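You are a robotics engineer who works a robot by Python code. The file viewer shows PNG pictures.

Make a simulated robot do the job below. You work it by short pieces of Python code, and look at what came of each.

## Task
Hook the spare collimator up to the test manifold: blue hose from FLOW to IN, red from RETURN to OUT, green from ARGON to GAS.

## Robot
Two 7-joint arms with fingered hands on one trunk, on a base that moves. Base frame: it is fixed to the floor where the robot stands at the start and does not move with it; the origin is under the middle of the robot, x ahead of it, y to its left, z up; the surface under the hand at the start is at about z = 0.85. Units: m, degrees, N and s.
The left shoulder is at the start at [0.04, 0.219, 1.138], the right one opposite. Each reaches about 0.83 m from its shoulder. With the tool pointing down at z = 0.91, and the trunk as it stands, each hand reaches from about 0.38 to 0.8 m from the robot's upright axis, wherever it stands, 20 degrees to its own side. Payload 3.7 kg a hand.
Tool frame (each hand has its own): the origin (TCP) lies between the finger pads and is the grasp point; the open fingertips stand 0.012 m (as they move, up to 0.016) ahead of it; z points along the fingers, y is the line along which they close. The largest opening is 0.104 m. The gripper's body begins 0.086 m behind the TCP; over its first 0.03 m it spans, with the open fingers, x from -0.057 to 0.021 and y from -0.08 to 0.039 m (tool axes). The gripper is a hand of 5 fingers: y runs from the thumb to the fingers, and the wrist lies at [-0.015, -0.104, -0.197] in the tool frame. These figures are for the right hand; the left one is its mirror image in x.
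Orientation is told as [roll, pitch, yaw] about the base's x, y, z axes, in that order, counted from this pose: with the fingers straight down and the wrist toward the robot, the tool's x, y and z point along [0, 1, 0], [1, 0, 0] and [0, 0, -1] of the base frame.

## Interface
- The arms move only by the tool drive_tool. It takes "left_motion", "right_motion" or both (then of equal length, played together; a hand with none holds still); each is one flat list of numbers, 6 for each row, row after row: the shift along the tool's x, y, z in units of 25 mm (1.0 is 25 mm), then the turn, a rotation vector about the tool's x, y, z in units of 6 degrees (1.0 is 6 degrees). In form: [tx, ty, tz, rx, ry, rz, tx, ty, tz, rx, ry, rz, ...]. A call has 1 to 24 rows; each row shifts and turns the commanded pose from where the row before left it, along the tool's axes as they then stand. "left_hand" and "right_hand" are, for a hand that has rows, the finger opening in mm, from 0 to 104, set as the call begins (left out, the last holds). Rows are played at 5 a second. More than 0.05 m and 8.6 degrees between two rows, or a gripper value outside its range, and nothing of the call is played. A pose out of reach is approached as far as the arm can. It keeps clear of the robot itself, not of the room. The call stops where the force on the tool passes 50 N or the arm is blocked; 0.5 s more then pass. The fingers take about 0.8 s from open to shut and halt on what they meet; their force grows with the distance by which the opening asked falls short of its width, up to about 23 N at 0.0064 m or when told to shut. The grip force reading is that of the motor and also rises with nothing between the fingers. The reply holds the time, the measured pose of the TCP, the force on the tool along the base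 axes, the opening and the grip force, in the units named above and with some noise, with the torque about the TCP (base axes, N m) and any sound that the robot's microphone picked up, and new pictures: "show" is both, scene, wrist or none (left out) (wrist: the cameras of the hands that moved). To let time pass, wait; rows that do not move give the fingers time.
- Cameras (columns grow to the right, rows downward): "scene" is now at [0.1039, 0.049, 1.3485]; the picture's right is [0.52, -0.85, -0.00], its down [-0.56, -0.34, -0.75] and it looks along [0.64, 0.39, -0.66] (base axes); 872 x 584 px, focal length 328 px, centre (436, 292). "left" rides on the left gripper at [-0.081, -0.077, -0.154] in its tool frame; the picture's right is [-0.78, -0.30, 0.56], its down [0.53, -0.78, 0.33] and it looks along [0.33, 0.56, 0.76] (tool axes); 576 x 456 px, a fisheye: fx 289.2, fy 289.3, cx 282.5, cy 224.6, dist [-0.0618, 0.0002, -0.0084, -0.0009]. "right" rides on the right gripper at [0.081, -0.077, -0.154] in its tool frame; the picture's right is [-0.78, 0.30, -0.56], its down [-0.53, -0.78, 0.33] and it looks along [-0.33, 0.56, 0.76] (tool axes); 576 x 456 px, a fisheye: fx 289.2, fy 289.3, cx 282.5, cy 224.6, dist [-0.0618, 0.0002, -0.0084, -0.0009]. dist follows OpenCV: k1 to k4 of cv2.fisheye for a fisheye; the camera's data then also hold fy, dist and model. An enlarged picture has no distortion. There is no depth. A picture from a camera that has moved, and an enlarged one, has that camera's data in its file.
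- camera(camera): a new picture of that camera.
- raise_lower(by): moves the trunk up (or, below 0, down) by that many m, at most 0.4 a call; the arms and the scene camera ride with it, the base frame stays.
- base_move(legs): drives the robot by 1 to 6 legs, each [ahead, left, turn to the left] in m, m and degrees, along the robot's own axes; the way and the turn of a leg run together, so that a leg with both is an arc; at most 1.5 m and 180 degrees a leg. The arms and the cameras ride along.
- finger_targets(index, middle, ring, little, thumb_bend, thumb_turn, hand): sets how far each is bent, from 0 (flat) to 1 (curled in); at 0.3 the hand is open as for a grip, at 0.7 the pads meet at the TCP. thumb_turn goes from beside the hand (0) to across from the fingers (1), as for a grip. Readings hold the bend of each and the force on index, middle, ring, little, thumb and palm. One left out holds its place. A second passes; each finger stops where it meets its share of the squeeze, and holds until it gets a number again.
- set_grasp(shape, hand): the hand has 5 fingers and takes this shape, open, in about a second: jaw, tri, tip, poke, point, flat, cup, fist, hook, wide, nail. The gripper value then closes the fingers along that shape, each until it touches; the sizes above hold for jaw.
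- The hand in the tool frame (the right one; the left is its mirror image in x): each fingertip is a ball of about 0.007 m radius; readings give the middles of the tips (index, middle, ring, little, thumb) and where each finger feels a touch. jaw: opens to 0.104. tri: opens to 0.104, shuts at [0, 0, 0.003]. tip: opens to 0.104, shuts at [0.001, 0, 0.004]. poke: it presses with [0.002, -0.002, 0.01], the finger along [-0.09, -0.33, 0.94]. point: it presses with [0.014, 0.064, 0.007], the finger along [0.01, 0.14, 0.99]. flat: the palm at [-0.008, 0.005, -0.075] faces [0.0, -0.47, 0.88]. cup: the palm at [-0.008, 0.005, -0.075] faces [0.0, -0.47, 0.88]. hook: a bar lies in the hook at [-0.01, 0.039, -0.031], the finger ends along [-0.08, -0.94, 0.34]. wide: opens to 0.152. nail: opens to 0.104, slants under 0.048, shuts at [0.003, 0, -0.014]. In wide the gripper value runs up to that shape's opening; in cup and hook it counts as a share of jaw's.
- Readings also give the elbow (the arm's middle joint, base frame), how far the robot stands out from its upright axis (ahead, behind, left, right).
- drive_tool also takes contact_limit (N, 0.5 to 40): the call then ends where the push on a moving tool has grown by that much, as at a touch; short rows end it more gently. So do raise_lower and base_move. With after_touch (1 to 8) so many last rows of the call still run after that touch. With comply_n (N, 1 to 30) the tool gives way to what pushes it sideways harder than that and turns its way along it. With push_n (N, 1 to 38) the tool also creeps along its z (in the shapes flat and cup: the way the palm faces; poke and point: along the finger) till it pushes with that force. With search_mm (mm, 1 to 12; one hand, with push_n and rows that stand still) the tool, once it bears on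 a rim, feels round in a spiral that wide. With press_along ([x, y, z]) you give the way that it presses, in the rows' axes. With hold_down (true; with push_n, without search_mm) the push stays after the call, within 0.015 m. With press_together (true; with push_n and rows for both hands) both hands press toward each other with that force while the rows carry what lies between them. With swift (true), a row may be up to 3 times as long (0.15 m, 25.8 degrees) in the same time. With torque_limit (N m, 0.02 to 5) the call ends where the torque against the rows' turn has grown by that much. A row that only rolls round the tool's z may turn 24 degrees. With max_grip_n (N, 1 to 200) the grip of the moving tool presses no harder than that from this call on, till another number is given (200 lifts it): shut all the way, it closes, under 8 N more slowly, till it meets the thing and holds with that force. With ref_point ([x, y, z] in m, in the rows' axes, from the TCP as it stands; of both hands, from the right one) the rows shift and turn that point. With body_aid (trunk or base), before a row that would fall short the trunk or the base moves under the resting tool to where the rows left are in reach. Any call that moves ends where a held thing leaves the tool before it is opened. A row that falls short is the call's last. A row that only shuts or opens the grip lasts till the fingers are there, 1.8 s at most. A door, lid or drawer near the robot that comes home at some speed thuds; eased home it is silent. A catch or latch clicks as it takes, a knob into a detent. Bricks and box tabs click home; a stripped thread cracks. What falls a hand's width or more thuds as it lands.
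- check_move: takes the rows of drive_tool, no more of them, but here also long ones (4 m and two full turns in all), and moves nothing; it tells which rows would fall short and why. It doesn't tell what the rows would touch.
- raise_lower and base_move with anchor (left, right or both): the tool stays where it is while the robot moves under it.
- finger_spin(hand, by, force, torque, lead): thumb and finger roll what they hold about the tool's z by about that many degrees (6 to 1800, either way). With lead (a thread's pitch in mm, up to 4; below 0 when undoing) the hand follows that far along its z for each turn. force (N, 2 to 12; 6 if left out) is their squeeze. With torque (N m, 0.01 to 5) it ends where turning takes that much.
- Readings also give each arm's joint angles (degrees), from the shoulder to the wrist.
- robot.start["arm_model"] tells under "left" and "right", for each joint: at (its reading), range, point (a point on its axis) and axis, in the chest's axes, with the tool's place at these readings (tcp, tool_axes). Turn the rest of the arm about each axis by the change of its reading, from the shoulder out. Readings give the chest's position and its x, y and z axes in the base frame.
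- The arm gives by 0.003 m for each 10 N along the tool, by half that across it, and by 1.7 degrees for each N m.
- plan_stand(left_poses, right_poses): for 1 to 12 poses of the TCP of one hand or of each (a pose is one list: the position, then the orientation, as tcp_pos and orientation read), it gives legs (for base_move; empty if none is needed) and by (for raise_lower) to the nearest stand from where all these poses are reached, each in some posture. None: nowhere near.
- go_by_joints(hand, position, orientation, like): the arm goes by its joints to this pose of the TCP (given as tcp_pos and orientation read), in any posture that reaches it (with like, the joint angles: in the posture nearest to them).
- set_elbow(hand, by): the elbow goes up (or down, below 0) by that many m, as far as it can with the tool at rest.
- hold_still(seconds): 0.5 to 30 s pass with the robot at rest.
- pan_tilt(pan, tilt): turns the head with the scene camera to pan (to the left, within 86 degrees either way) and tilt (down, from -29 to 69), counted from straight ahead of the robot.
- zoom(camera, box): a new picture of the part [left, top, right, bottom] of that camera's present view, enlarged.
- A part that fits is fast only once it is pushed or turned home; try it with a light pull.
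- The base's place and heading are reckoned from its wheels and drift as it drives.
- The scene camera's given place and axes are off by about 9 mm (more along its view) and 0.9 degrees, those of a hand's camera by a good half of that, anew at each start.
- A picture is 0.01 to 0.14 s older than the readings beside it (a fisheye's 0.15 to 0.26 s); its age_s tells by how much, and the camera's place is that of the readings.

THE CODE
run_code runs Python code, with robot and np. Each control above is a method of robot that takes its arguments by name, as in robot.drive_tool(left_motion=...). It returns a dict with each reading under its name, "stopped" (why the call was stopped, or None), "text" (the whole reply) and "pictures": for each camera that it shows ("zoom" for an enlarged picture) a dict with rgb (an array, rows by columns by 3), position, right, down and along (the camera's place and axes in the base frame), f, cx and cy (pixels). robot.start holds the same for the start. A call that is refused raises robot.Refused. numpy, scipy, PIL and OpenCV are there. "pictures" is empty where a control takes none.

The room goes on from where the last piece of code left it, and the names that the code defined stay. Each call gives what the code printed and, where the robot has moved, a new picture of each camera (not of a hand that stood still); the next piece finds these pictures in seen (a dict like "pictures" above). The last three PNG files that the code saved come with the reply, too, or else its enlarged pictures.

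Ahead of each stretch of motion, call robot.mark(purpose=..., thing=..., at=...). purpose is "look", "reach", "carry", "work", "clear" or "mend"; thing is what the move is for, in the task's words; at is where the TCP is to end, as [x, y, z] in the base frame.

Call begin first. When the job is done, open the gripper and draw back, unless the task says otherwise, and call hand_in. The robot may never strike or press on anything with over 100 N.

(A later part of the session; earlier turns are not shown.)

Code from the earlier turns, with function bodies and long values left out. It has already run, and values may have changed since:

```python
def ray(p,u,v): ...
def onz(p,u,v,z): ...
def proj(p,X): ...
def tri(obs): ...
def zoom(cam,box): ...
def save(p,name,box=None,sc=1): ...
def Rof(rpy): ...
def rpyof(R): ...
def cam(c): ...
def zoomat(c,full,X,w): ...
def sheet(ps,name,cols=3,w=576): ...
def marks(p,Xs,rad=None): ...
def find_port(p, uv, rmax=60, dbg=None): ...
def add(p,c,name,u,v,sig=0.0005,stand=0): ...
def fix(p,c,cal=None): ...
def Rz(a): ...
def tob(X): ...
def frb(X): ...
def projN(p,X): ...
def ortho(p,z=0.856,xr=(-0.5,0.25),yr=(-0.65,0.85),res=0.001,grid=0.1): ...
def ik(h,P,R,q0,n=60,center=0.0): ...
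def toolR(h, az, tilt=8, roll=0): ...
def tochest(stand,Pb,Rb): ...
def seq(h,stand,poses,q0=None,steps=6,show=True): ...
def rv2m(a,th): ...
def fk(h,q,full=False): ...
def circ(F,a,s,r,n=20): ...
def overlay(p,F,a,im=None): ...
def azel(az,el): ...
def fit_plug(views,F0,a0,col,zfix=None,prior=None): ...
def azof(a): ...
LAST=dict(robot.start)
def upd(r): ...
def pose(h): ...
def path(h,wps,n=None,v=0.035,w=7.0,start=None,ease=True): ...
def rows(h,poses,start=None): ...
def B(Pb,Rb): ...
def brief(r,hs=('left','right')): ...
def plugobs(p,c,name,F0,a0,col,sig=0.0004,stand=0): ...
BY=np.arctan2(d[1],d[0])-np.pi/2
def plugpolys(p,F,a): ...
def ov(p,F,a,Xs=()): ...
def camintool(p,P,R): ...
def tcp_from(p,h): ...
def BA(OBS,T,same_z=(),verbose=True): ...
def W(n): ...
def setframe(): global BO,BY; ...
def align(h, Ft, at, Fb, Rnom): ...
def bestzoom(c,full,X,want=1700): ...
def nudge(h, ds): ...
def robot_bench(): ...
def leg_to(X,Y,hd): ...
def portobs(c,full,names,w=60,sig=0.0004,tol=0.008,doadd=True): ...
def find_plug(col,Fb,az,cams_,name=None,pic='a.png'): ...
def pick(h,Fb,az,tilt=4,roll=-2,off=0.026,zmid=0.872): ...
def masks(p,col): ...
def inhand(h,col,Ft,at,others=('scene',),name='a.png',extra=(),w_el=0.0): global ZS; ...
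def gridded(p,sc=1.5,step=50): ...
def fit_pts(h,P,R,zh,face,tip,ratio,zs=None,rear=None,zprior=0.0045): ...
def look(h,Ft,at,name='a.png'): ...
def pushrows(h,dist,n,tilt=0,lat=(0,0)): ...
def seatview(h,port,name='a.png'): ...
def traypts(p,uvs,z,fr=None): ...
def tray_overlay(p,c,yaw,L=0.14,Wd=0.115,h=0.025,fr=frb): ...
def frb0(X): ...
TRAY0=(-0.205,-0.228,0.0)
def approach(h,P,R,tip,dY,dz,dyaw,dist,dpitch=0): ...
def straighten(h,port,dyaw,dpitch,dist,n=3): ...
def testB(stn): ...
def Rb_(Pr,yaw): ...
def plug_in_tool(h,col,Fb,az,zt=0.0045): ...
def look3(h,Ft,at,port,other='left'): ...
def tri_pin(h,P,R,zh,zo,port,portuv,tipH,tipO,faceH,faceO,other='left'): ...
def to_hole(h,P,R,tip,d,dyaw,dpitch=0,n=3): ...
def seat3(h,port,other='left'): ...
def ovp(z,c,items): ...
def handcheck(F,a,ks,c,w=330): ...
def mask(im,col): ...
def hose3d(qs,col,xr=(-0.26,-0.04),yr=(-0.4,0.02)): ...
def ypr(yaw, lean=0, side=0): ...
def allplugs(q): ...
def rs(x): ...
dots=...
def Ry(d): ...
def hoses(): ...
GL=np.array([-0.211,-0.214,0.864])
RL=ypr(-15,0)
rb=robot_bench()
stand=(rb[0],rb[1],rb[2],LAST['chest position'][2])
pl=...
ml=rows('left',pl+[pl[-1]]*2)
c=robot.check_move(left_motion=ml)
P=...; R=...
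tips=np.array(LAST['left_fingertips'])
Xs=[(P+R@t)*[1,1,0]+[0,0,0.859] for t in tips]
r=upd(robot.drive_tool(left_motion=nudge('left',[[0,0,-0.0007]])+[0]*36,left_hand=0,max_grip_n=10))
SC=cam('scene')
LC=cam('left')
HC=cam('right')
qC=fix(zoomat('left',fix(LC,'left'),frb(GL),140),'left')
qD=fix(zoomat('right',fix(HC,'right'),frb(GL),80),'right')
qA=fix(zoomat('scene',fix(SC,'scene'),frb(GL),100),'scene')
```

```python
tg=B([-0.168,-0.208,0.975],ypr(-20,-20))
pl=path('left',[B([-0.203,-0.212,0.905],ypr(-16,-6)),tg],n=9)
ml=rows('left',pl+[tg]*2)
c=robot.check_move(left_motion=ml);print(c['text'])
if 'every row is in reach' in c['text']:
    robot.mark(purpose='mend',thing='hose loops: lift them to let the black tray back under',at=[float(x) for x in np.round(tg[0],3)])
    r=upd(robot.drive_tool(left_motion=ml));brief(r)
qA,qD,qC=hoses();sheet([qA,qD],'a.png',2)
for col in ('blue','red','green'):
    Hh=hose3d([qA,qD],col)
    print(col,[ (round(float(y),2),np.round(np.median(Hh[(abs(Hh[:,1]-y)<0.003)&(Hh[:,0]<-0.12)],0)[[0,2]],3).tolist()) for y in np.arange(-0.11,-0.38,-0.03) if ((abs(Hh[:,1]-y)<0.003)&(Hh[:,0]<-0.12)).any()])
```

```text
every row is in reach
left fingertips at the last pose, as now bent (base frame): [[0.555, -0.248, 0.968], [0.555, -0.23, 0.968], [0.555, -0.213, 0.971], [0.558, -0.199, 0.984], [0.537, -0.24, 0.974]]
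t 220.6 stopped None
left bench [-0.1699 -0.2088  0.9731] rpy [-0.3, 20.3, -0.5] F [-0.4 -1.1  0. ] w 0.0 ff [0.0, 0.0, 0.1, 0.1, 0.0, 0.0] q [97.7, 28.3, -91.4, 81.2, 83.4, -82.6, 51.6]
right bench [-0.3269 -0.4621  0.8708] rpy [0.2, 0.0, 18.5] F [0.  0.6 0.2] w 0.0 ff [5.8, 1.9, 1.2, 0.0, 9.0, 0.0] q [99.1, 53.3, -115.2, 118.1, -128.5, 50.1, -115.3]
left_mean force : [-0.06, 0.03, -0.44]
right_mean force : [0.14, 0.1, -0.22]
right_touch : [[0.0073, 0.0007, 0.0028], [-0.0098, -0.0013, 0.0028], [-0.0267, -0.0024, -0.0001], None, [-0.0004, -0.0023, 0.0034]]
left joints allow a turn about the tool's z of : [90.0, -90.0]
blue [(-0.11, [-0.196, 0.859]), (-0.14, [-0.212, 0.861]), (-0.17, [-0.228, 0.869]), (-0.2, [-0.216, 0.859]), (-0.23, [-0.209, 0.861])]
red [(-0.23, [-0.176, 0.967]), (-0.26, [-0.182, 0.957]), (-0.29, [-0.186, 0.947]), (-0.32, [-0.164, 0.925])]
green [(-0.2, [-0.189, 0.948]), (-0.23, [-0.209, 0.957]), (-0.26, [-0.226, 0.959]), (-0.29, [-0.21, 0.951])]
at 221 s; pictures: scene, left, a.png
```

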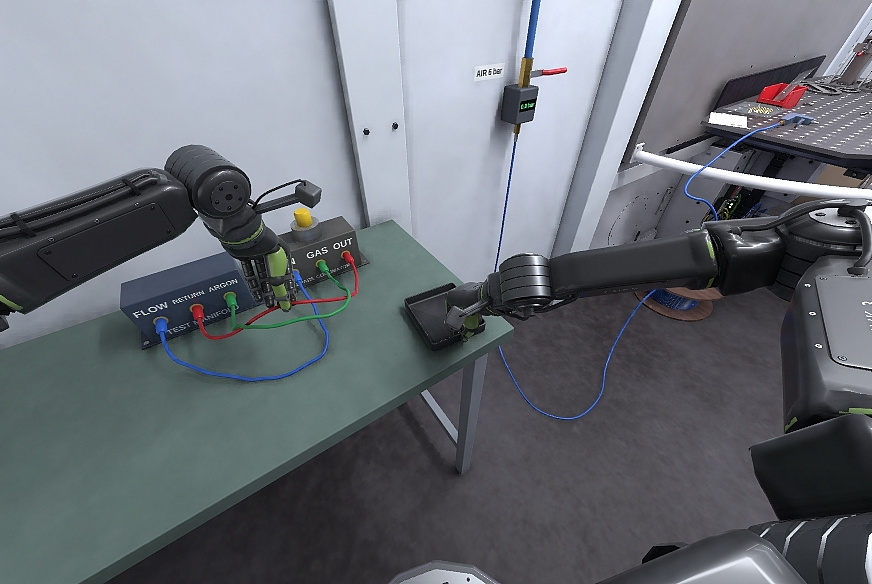

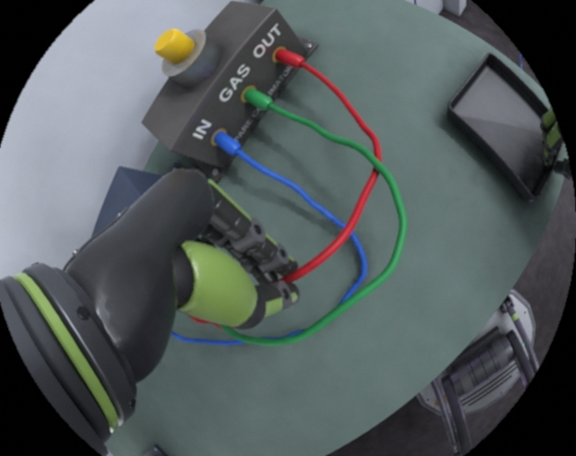

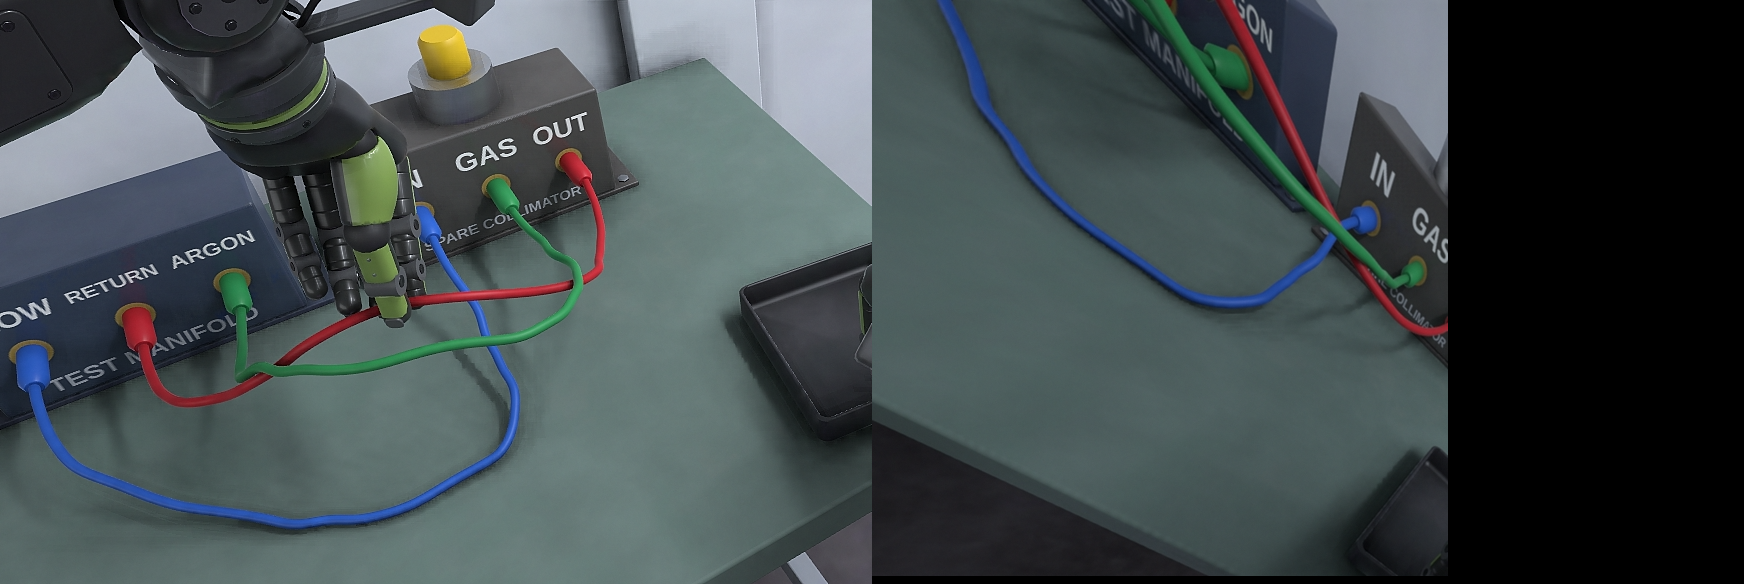

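```python
SC=cam('scene');LC=cam('left');HC=cam('right')
c0=frb([-0.26,-0.47,0.865])
qB=fix(zoomat('scene',fix(SC,'scene'),c0,140),'scene');qC=fix(zoomat('left',fix(LC,'left'),c0,150),'left');qD=fix(zoomat('right',fix(HC,'right'),c0,260),'right')
TRg=(-0.260,-0.470);yg=-8
sheet([tray_overlay(qB,TRg,yg,0.138,0.112,0.024)[:576,148:724],tray_overlay(qC,TRg,yg,0.138,0.112,0.024),tray_overlay(qD,TRg,yg,0.138,0.112,0.024)],'a.png',3)
print(tob(pose('right')[0]),TRAY0)
```

```text
[-0.3269 -0.4621  0.8708] (-0.205, -0.228, 0.0)
at 221 s; pictures: a.png
```

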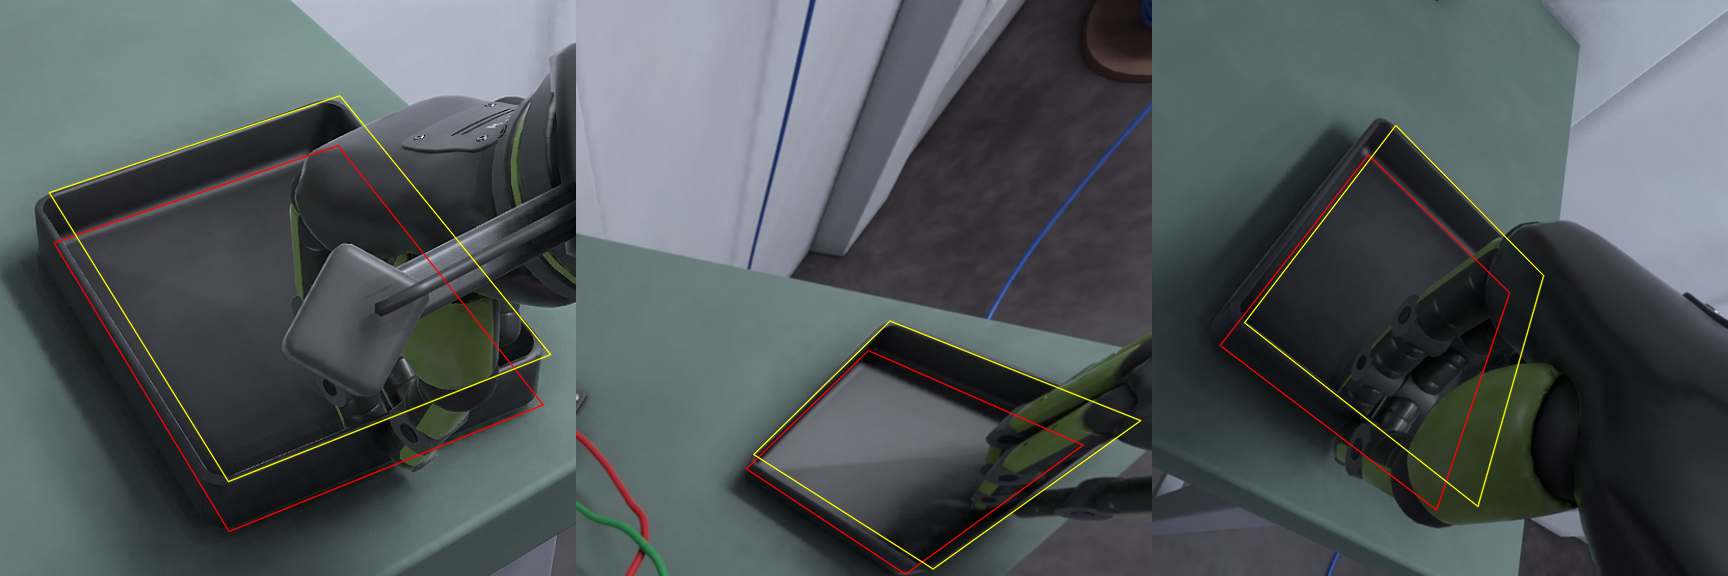

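```python
P,R=pose('right');Pb=tob(P);Pb[2]=0.8712;Rb=Rz(BY).T@R;c0=np.array([-0.2605,-0.466,0]);y0=-7.5
def hold(c,yaw):
    Q=Rz(np.radians(yaw-y0));return B(np.array([c[0],c[1],0])+Q@(Pb-c0),Q@Rb)
wps=[hold((-0.238,-0.405),-3.5),hold((-0.214,-0.32),0),hold((-0.210,-0.232),0)]
pr=path('right',wps,n=16)
mr=rows('right',pr+[pr[-1]]*3)
c=robot.check_move(right_motion=mr);print(c['text'])
if 'every row is in reach' in c['text']:
    robot.mark(purpose='mend',thing='black tray back to its first place',at=[float(x) for x in np.round(wps[-1][0],3)])
    r=upd(robot.drive_tool(right_motion=mr));brief(r)
def trayview(c=TRAY0,yaw=0):
    SC=cam('scene');LC=cam('left');HC=cam('right');c0=frb([c[0],c[1]+0.02,0.865])
    qB=fix(zoomat('scene',fix(SC,'scene'),c0,230),'scene');qC=fix(zoomat('left',fix(LC,'left'),c0,260),'left');qD=fix(zoomat('right',fix(HC,'right'),c0,330),'right')
    sheet([tray_overlay(qB,c,yaw,0.138,0.112,0.024)[:576,148:724],tray_overlay(qC,c,yaw,0.138,0.112,0.024),tray_overlay(qD,c,yaw,0.138,0.112,0.024)],'a.png',3)
trayview()
```

```text
every row is in reach
right fingertips at the last pose, as now bent (base frame): [[0.463, -0.294, 0.868], [0.47, -0.311, 0.868], [0.476, -0.327, 0.871], [0.484, -0.34, 0.883], [0.454, -0.307, 0.868]]
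t 225.2 stopped None
left bench [-0.1698 -0.2074  0.9726] rpy [-0.4, 20.3, -0.5] F [-0.3  0.1 -0.9] w 0.0 ff [0.1, 0.0, 0.0, 0.0, 0.1, 0.0] q [97.5, 28.4, -91.5, 81.5, 83.2, -82.3, 51.8]
right bench [-0.2757 -0.2371  0.8704] rpy [0.1, 0.1, 26.0] F [0.3 0.4 0.5] w 0.0 ff [7.0, 0.8, 0.1, 0.0, 7.9, 0.1] q [93.0, 15.6, -106.9, 106.4, -130.0, 62.7, -99.1]
left_mean force : [-0.07, -0.22, -0.27]
right_mean force : [-0.46, -0.52, 0.05]
right_touch : [[0.0065, 0.0036, 0.004], [-0.0088, -0.002, 0.0028], None, None, [-0.0014, -0.003, 0.0024]]
right joints allow a turn about the tool's z of : [140.0, -40.0]
at 225 s; pictures: scene, right, a.png
```

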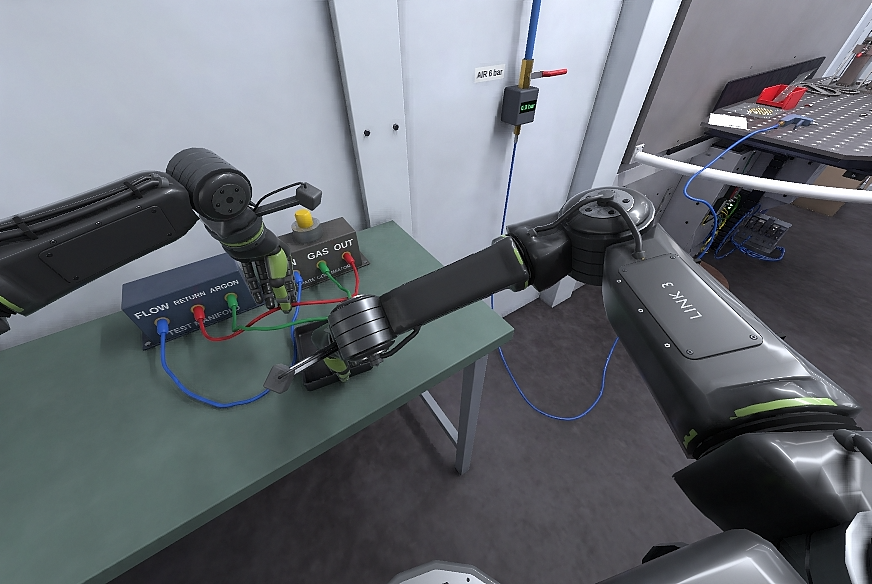

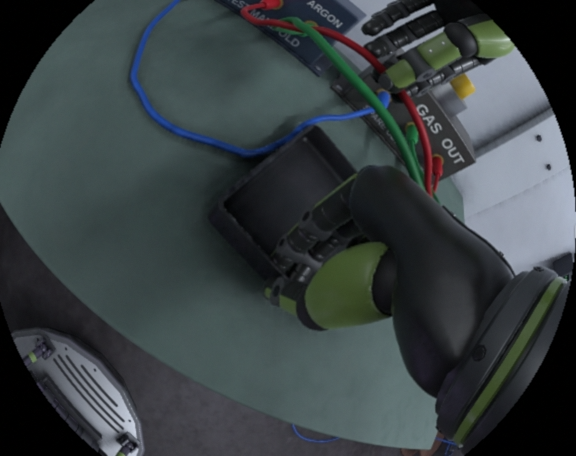

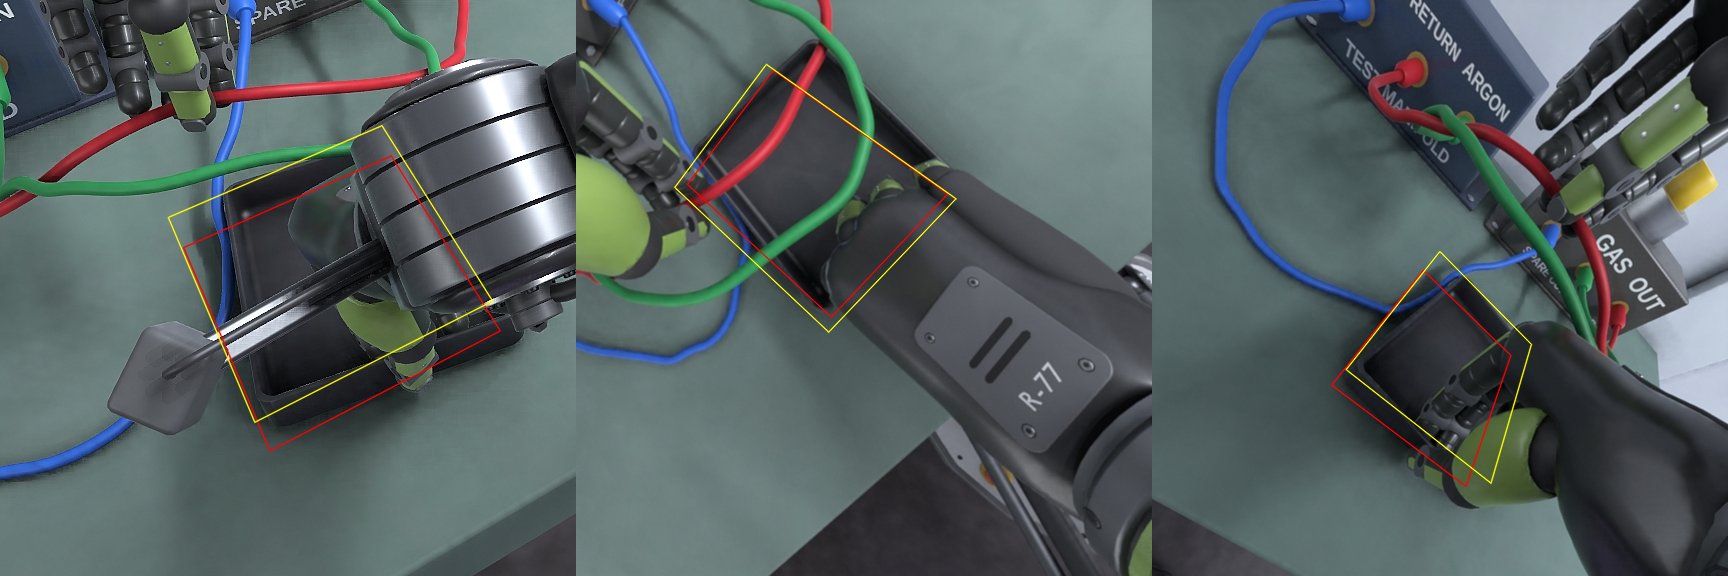

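```python
P,R=pose('right');tg=(P+Rz(BY)@[-0.001,0.004,0],Rz(np.radians(11))@R)
pr=path('right',[tg],n=4);r=upd(robot.drive_tool(right_motion=rows('right',pr+[tg]*3)));brief(r,['right'])
r=upd(robot.drive_tool(right_motion=[0]*30,right_hand=22));brief(r,['right'])
trayview()
```

```text
t 226.7 stopped None
right bench [-0.2785 -0.233   0.8709] rpy [0.2, 0.1, 36.7] F [ 0.  -1.4  0.6] w 0.0 ff [9.3, 0.1, 0.0, 0.0, 9.6, 0.0] q [93.6, 17.4, -107.7, 106.0, -127.4, 54.5, -110.4]
left_mean force : [-0.51, -0.84, -0.63]
right_mean force : [0.36, -0.73, 0.35]
right_touch : [[0.0075, 0.0036, 0.004], None, None, None, [-0.0007, -0.0024, 0.0024]]
right joints allow a turn about the tool's z of : [150.0, -30.0]
t 228.7 stopped None
right bench [-0.2787 -0.2331  0.8708] rpy [0.2, 0.0, 36.9] F [-0.8  0.3 -0.4] w 0.0221 ff [0.0, 0.1, 0.0, 0.0, 0.1, 0.0] q [93.6, 17.5, -107.7, 106.0, -127.3, 54.3, -110.6]
left_mean force : [-0.14, -0.1, -0.36]
right_mean force : [-0.07, -0.22, 0.1]
right joints allow a turn about the tool's z of : [150.0, -30.0]
at 229 s; pictures: scene, right, a.png
```

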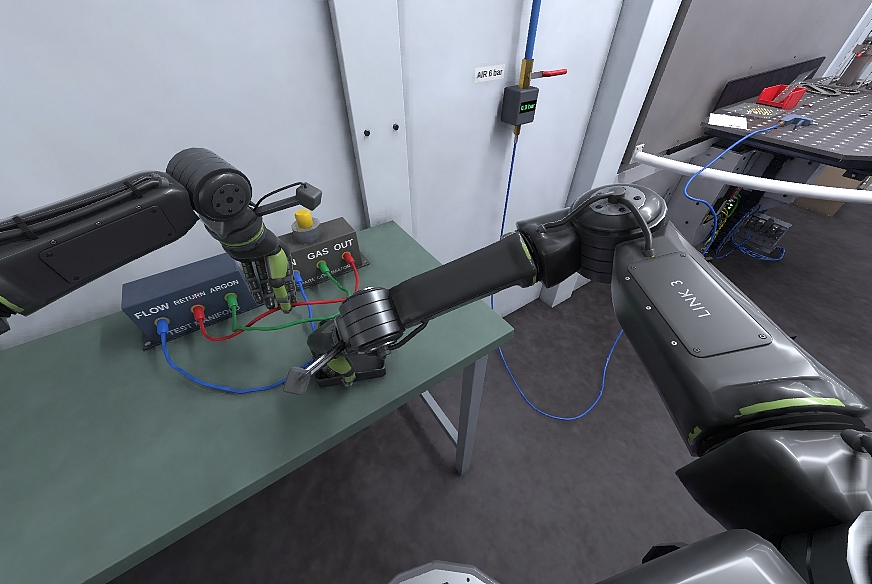

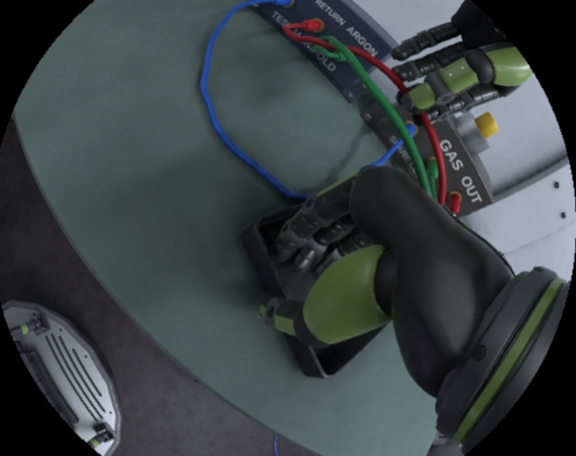

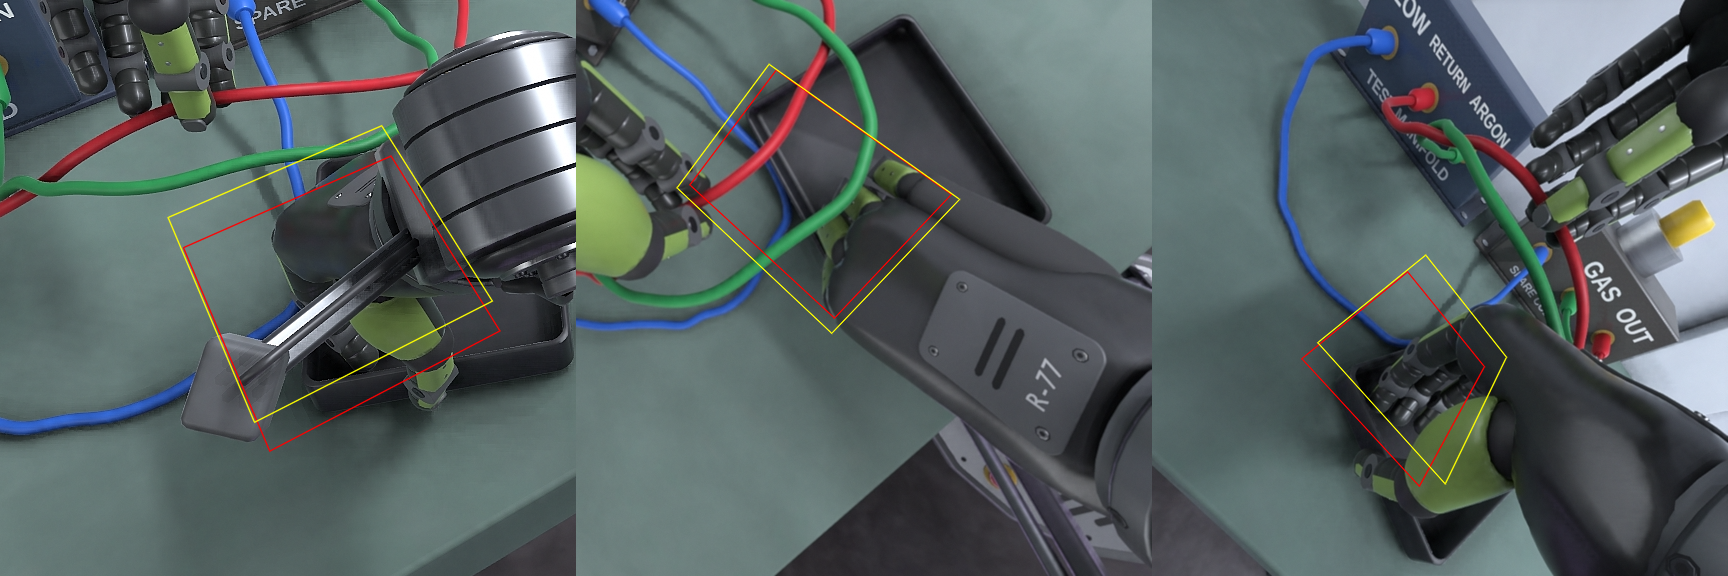

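```python
SC=cam('scene');LC=cam('left');HC=cam('right')
c0=frb([-0.225,-0.27,0.865])
qB=fix(zoomat('scene',fix(SC,'scene'),c0,170),'scene');qC=fix(zoomat('left',fix(LC,'left'),c0,220),'left');qD=fix(zoomat('right',fix(HC,'right'),c0,300),'right')
TRg=(-0.226,-0.281);yg=-19
sheet([tray_overlay(qB,TRg,yg,0.138,0.112,0.024)[:576,148:724],tray_overlay(qC,TRg,yg,0.138,0.112,0.024),tray_overlay(qD,TRg,yg,0.138,0.112,0.024)],'a.png',3)
qS=fix(zoom('scene',[140,250,380,410]),'scene');qR=fix(zoom('right',[150,0,450,300]),'right')
sheet([ortho(qS,0.857,(-0.32,-0.04),(-0.36,0.04),0.0005,0.02),ortho(qR,0.857,(-0.32,-0.04),(-0.36,0.04),0.0005,0.02)],'b.png',2)
```

```text
at 229 s; pictures: a.png, b.png
```

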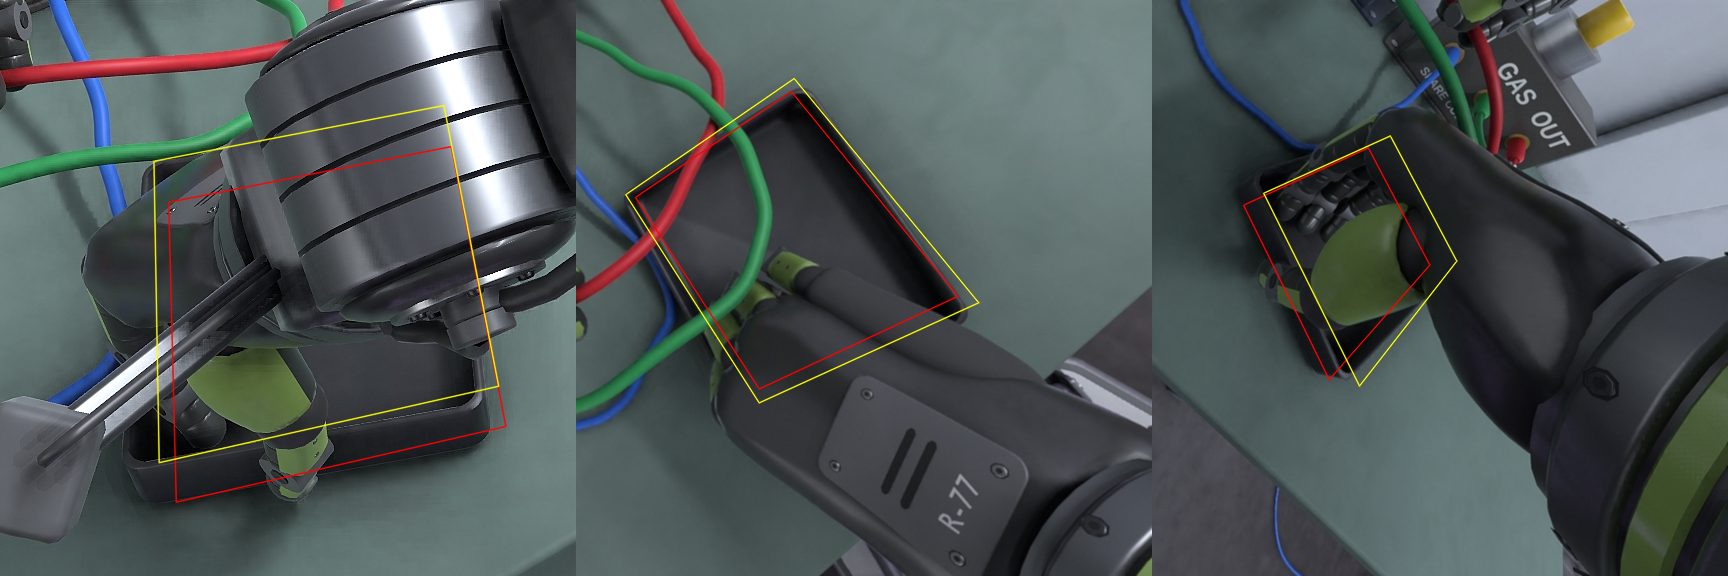

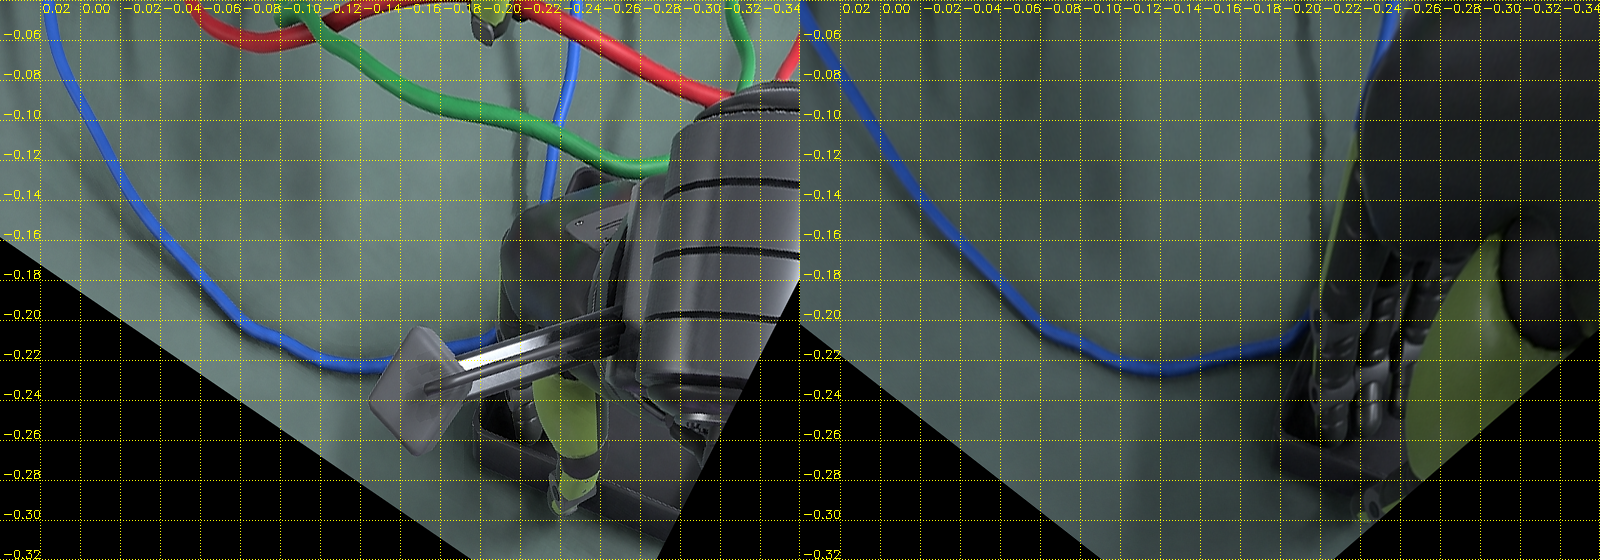

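```python
GL=np.array([-0.209,-0.085,0.864]);RL=ypr(-34,0)
tg=B([-0.178,-0.198,0.903],ypr(-22,-16))
pl=path('left',[tg],n=5);m1=rows('left',pl)
w2=[B([-0.178,-0.195,0.925],ypr(-23,-15)),B([-0.195,-0.13,0.93],ypr(-30,-6)),B(GL+[0,0,0.03],RL)]
p2=[tg,tg]+path('left',w2,v=0.026,w=6,start=tg);m2=rows('left',p2+[p2[-1]]*2,start=tg);print(len(m1)/6,len(m2)/6)
c=robot.check_move(left_motion=m1+m2);print(c['text'])
if 'every row is in reach' in c['text']:
    robot.mark(purpose='mend',thing='red and green loops: lay them on the black tray',at=[float(x) for x in np.round(tg[0],3)])
    r=upd(robot.drive_tool(left_motion=m1));brief(r)
    if r['stopped'] is None:
        robot.mark(purpose='mend',thing='blue loop: lift it over the black tray',at=[float(x) for x in np.round(frb(GL),3)])
        r=upd(robot.drive_tool(left_motion=m2,left_hand=28));brief(r)
    SC=cam('scene');LC=cam('left');HC=cam('right')
    qC=fix(zoomat('left',fix(LC,'left'),frb(GL),200),'left');qD=fix(zoomat('right',fix(HC,'right'),frb(GL),150),'right');qA=fix(zoomat('scene',fix(SC,'scene'),frb(GL),140),'scene')
    P,R=tcp_from(LC,'left');tips=np.array(r['left_fingertips']);Xs=[(P+R@t)*[1,1,0]+[0,0,0.859] for t in tips]
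    sheet([dots(qC,Xs),dots(qD,Xs),dots(qA,Xs)[:576,148:724]],'a.png',3)
```

```text
5.0 12.0
every row is in reach
left fingertips at the last pose, as now bent (base frame): [[0.475, -0.145, 0.891], [0.48, -0.128, 0.891], [0.481, -0.111, 0.896], [0.486, -0.097, 0.907], [0.462, -0.134, 0.891]]
t 230.9 stopped None
left bench [-0.178  -0.2001  0.904 ] rpy [0.2, 16.0, -2.5] F [-0.1  0.1 -0.2] w 0.0 ff [0.0, 0.0, 0.0, 0.1, 0.1, 0.1] q [90.7, 32.4, -94.3, 90.0, 72.8, -74.0, 56.7]
right bench [-0.2787 -0.2332  0.8708] rpy [0.2, 0.0, 36.9] F [-0.4  0.8 -0.4] w 0.0221 ff [0.1, 0.1, 0.0, 0.0, 0.2, 0.0] q [93.6, 17.5, -107.7, 106.0, -127.4, 54.3, -110.6]
left joints allow a turn about the tool's z of : [110.0, -100.0]
t 234.1 stopped None
left bench [-0.2082 -0.0854  0.895 ] rpy [0.5, 0.2, -14.4] F [ 0.1 -0.6 -0.7] w 0.0285 ff [0.0, 0.1, 0.1, 0.0, 0.1, 0.0] q [87.3, 62.7, -96.6, 119.6, 55.7, -57.3, 51.5]
right bench [-0.2785 -0.233   0.8707] rpy [0.2, 0.0, 36.9] F [-0.2 -0.8 -0.4] w 0.0219 ff [0.0, 0.0, 0.1, 0.1, 0.0, 0.0] q [93.9, 17.4, -108.3, 105.9, -127.3, 53.8, -110.4]
left_mean force : [0.08, 0.04, -0.1]
right_mean force : [-0.31, -0.16, -0.45]
left joints allow a turn about the tool's z of : [200.0, -130.0]
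at 234 s; pictures: scene, left, a.png
```

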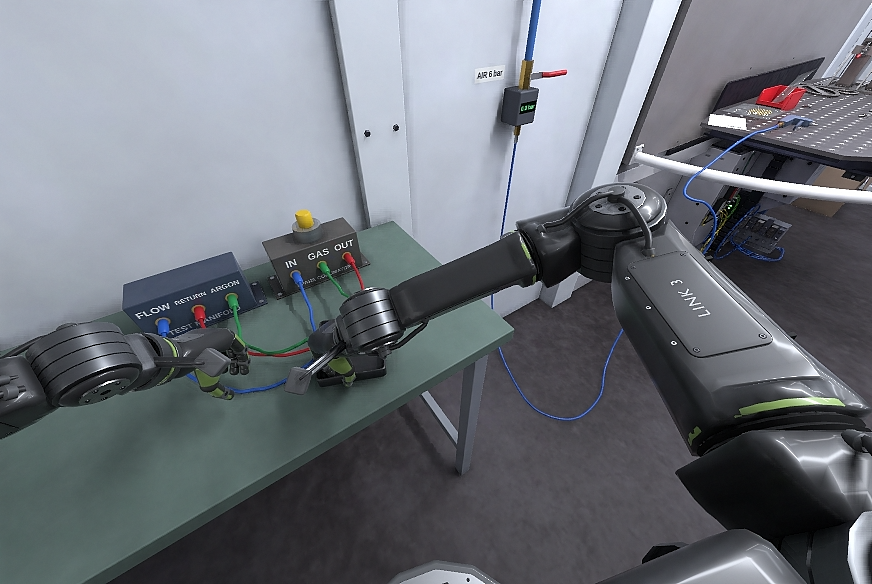

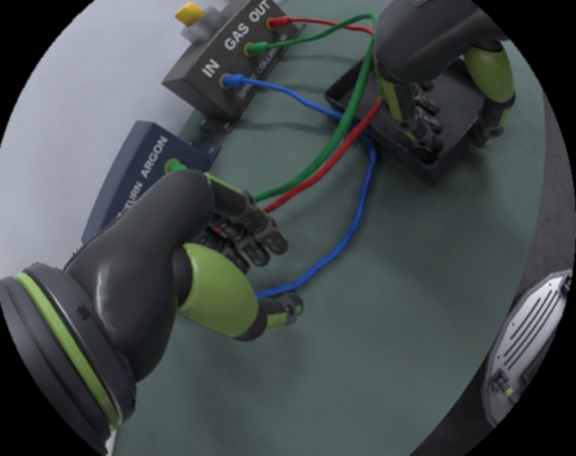

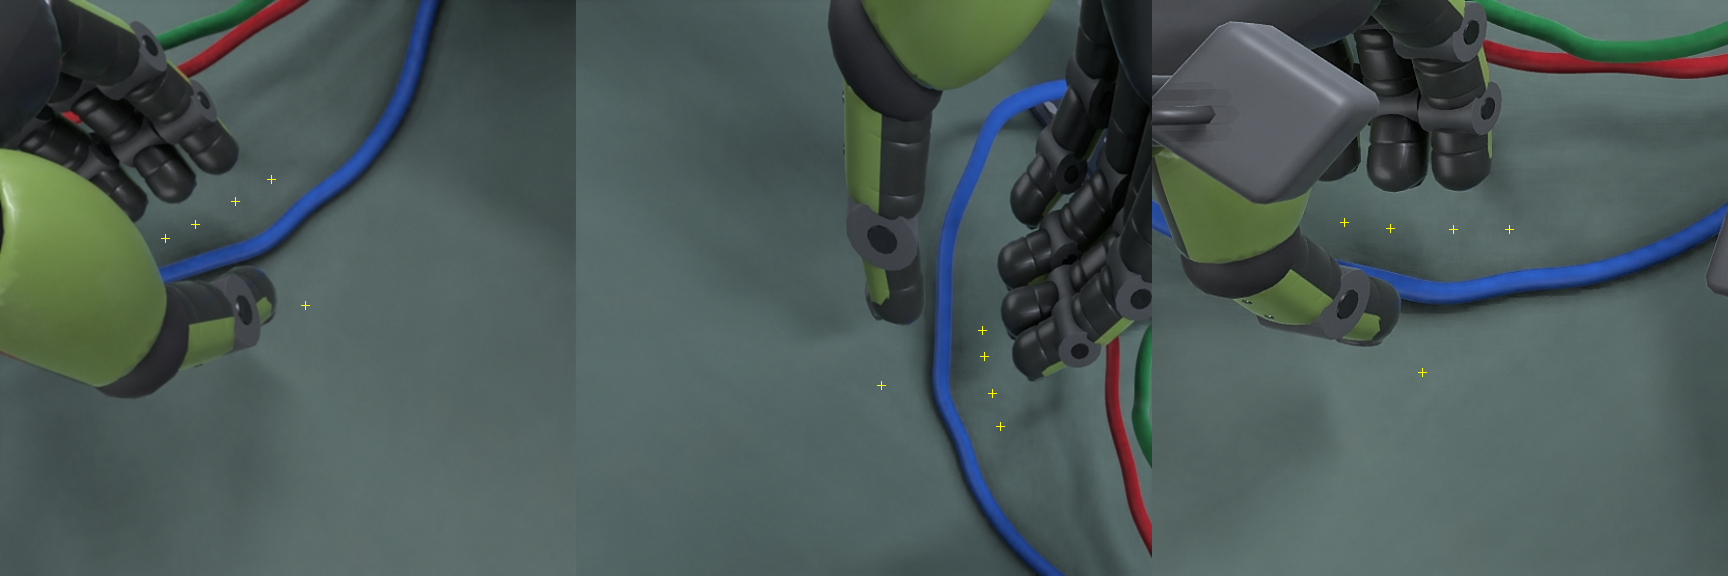

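```python
r=upd(robot.drive_tool(left_motion=nudge('left',[[0,0,-0.008],[0,0,-0.010],[0,0,-0.007]])))
r=upd(robot.drive_tool(left_motion=nudge('left',[[0,0,-0.003]]*5),contact_limit=4));brief(r,['left'])
r=upd(robot.drive_tool(left_motion=nudge('left',[[0,0,-0.0007]])+[0]*30,left_hand=0,max_grip_n=14));brief(r,['left']);print(r['left_gripper_force'],r['left_bend'])
SC=cam('scene');LC=cam('left');HC=cam('right')
qC=fix(zoomat('left',fix(LC,'left'),frb(GL),100),'left');qD=fix(zoomat('right',fix(HC,'right'),frb(GL),60),'right');qA=fix(zoomat('scene',fix(SC,'scene'),frb(GL),70),'scene')
sheet([qC,qD,qA['rgb'][:576,148:724]],'a.png',3)
```

```text
t 236.6 stopped stopped in row 5 (left hand): the force on the tool changed by as much as was asked; the commanded pose now lies on the row's line, as far along as the tool got
left bench [-0.2074 -0.0853  0.8615] rpy [0.5, 0.2, -14.4] F [0.2 0.  1.9] w 0.0283 ff [0.0, 0.0, 0.1, 0.0, 1.1, 0.1] q [82.7, 61.8, -97.5, 118.0, 50.4, -54.3, 53.6]
left_touch : [None, None, None, None, [-0.0034, -0.0252, 0.012]]
left joints allow a turn about the tool's z of : [200.0, -130.0]
stopped in row 5 (left hand) : the force on the tool changed by as much as was asked; the commanded pose now lies on the row's line, as far along as the tool got
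t 238.9 stopped None
left bench [-0.2088 -0.0868  0.8641] rpy [0.4, -0.2, -14.5] F [0.3 0.8 5.9] w 0.0001 ff [0.0, 0.1, 0.1, 0.0, 0.0, 0.0] q [82.7, 62.0, -97.4, 118.1, 50.3, -53.9, 53.5]
left_mean force : [1.12, 0.01, 4.43]
right_mean force : [-0.18, -0.45, -0.05]
left joints allow a turn about the tool's z of : [200.0, -130.0]
14.0 [0.69, 0.7, 0.71, 0.72, 0.7, 1.0]
at 239 s; pictures: scene, left, a.png
```

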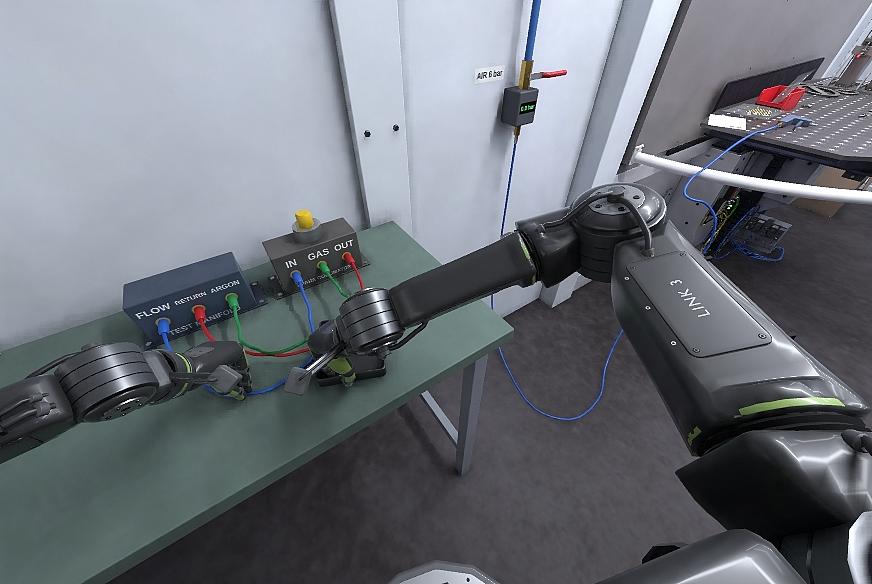

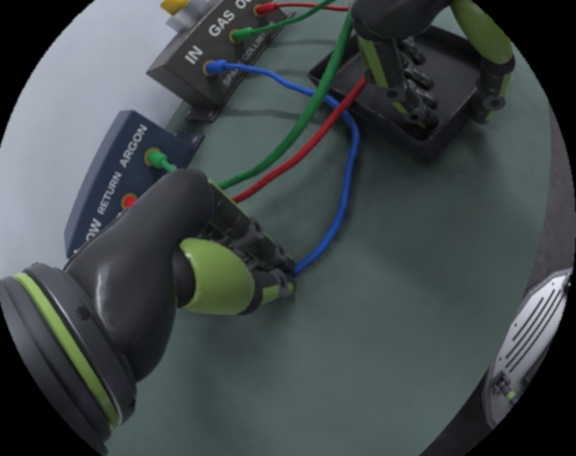

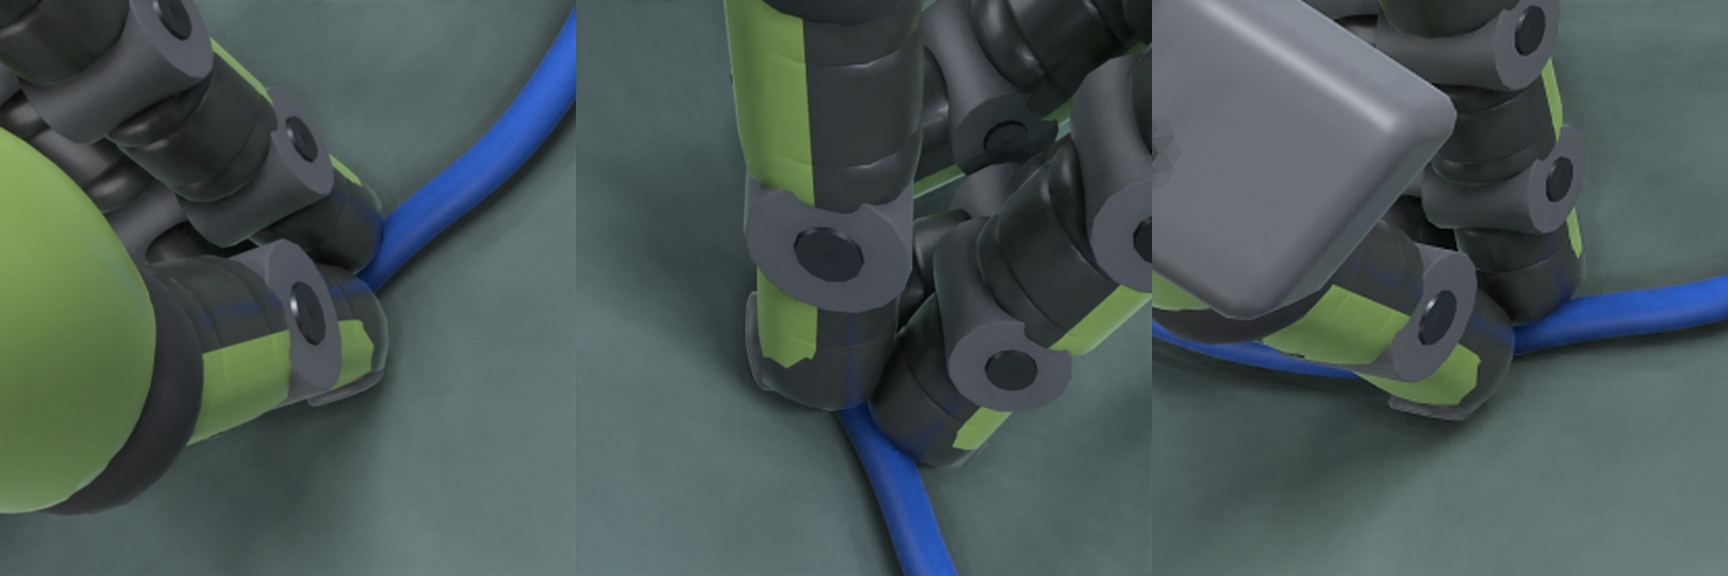

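```python
r=upd(robot.drive_tool(left_motion=nudge('left',[[0.001,0,-0.0+0.006],[0.002,0,0.010],[0.002,0,0.010],[0,0,0],[0,0,0]])));brief(r,['left']);print(r['left_gripper_force'],r['left_bend'])
SC=cam('scene');LC=cam('left');HC=cam('right');X0=frb(GL+[0,0,0.012])
qC=fix(zoomat('left',fix(LC,'left'),X0,120),'left');qD=fix(zoomat('right',fix(HC,'right'),X0,90),'right');qA=fix(zoomat('scene',fix(SC,'scene'),X0,90),'scene')
sheet([qC,qD,qA['rgb'][:576,148:724]],'a.png',3)
```

```text
t 240.0 stopped None
left bench [-0.2052 -0.0859  0.8864] rpy [0.4, -0.1, -14.5] F [ 0.2 -0.5 -0.3] w 0.0001 ff [0.1, 0.0, 0.0, 0.1, 0.1, 0.0] q [85.2, 62.4, -95.8, 118.3, 54.7, -56.2, 51.0]
left_mean force : [-0.27, -0.46, -0.18]
right_mean force : [-0.22, 0.25, -0.39]
left joints allow a turn about the tool's z of : [200.0, -130.0]
14.0 [0.7, 0.7, 0.72, 0.72, 0.7, 1.0]
at 240 s; pictures: scene, left, a.png
```

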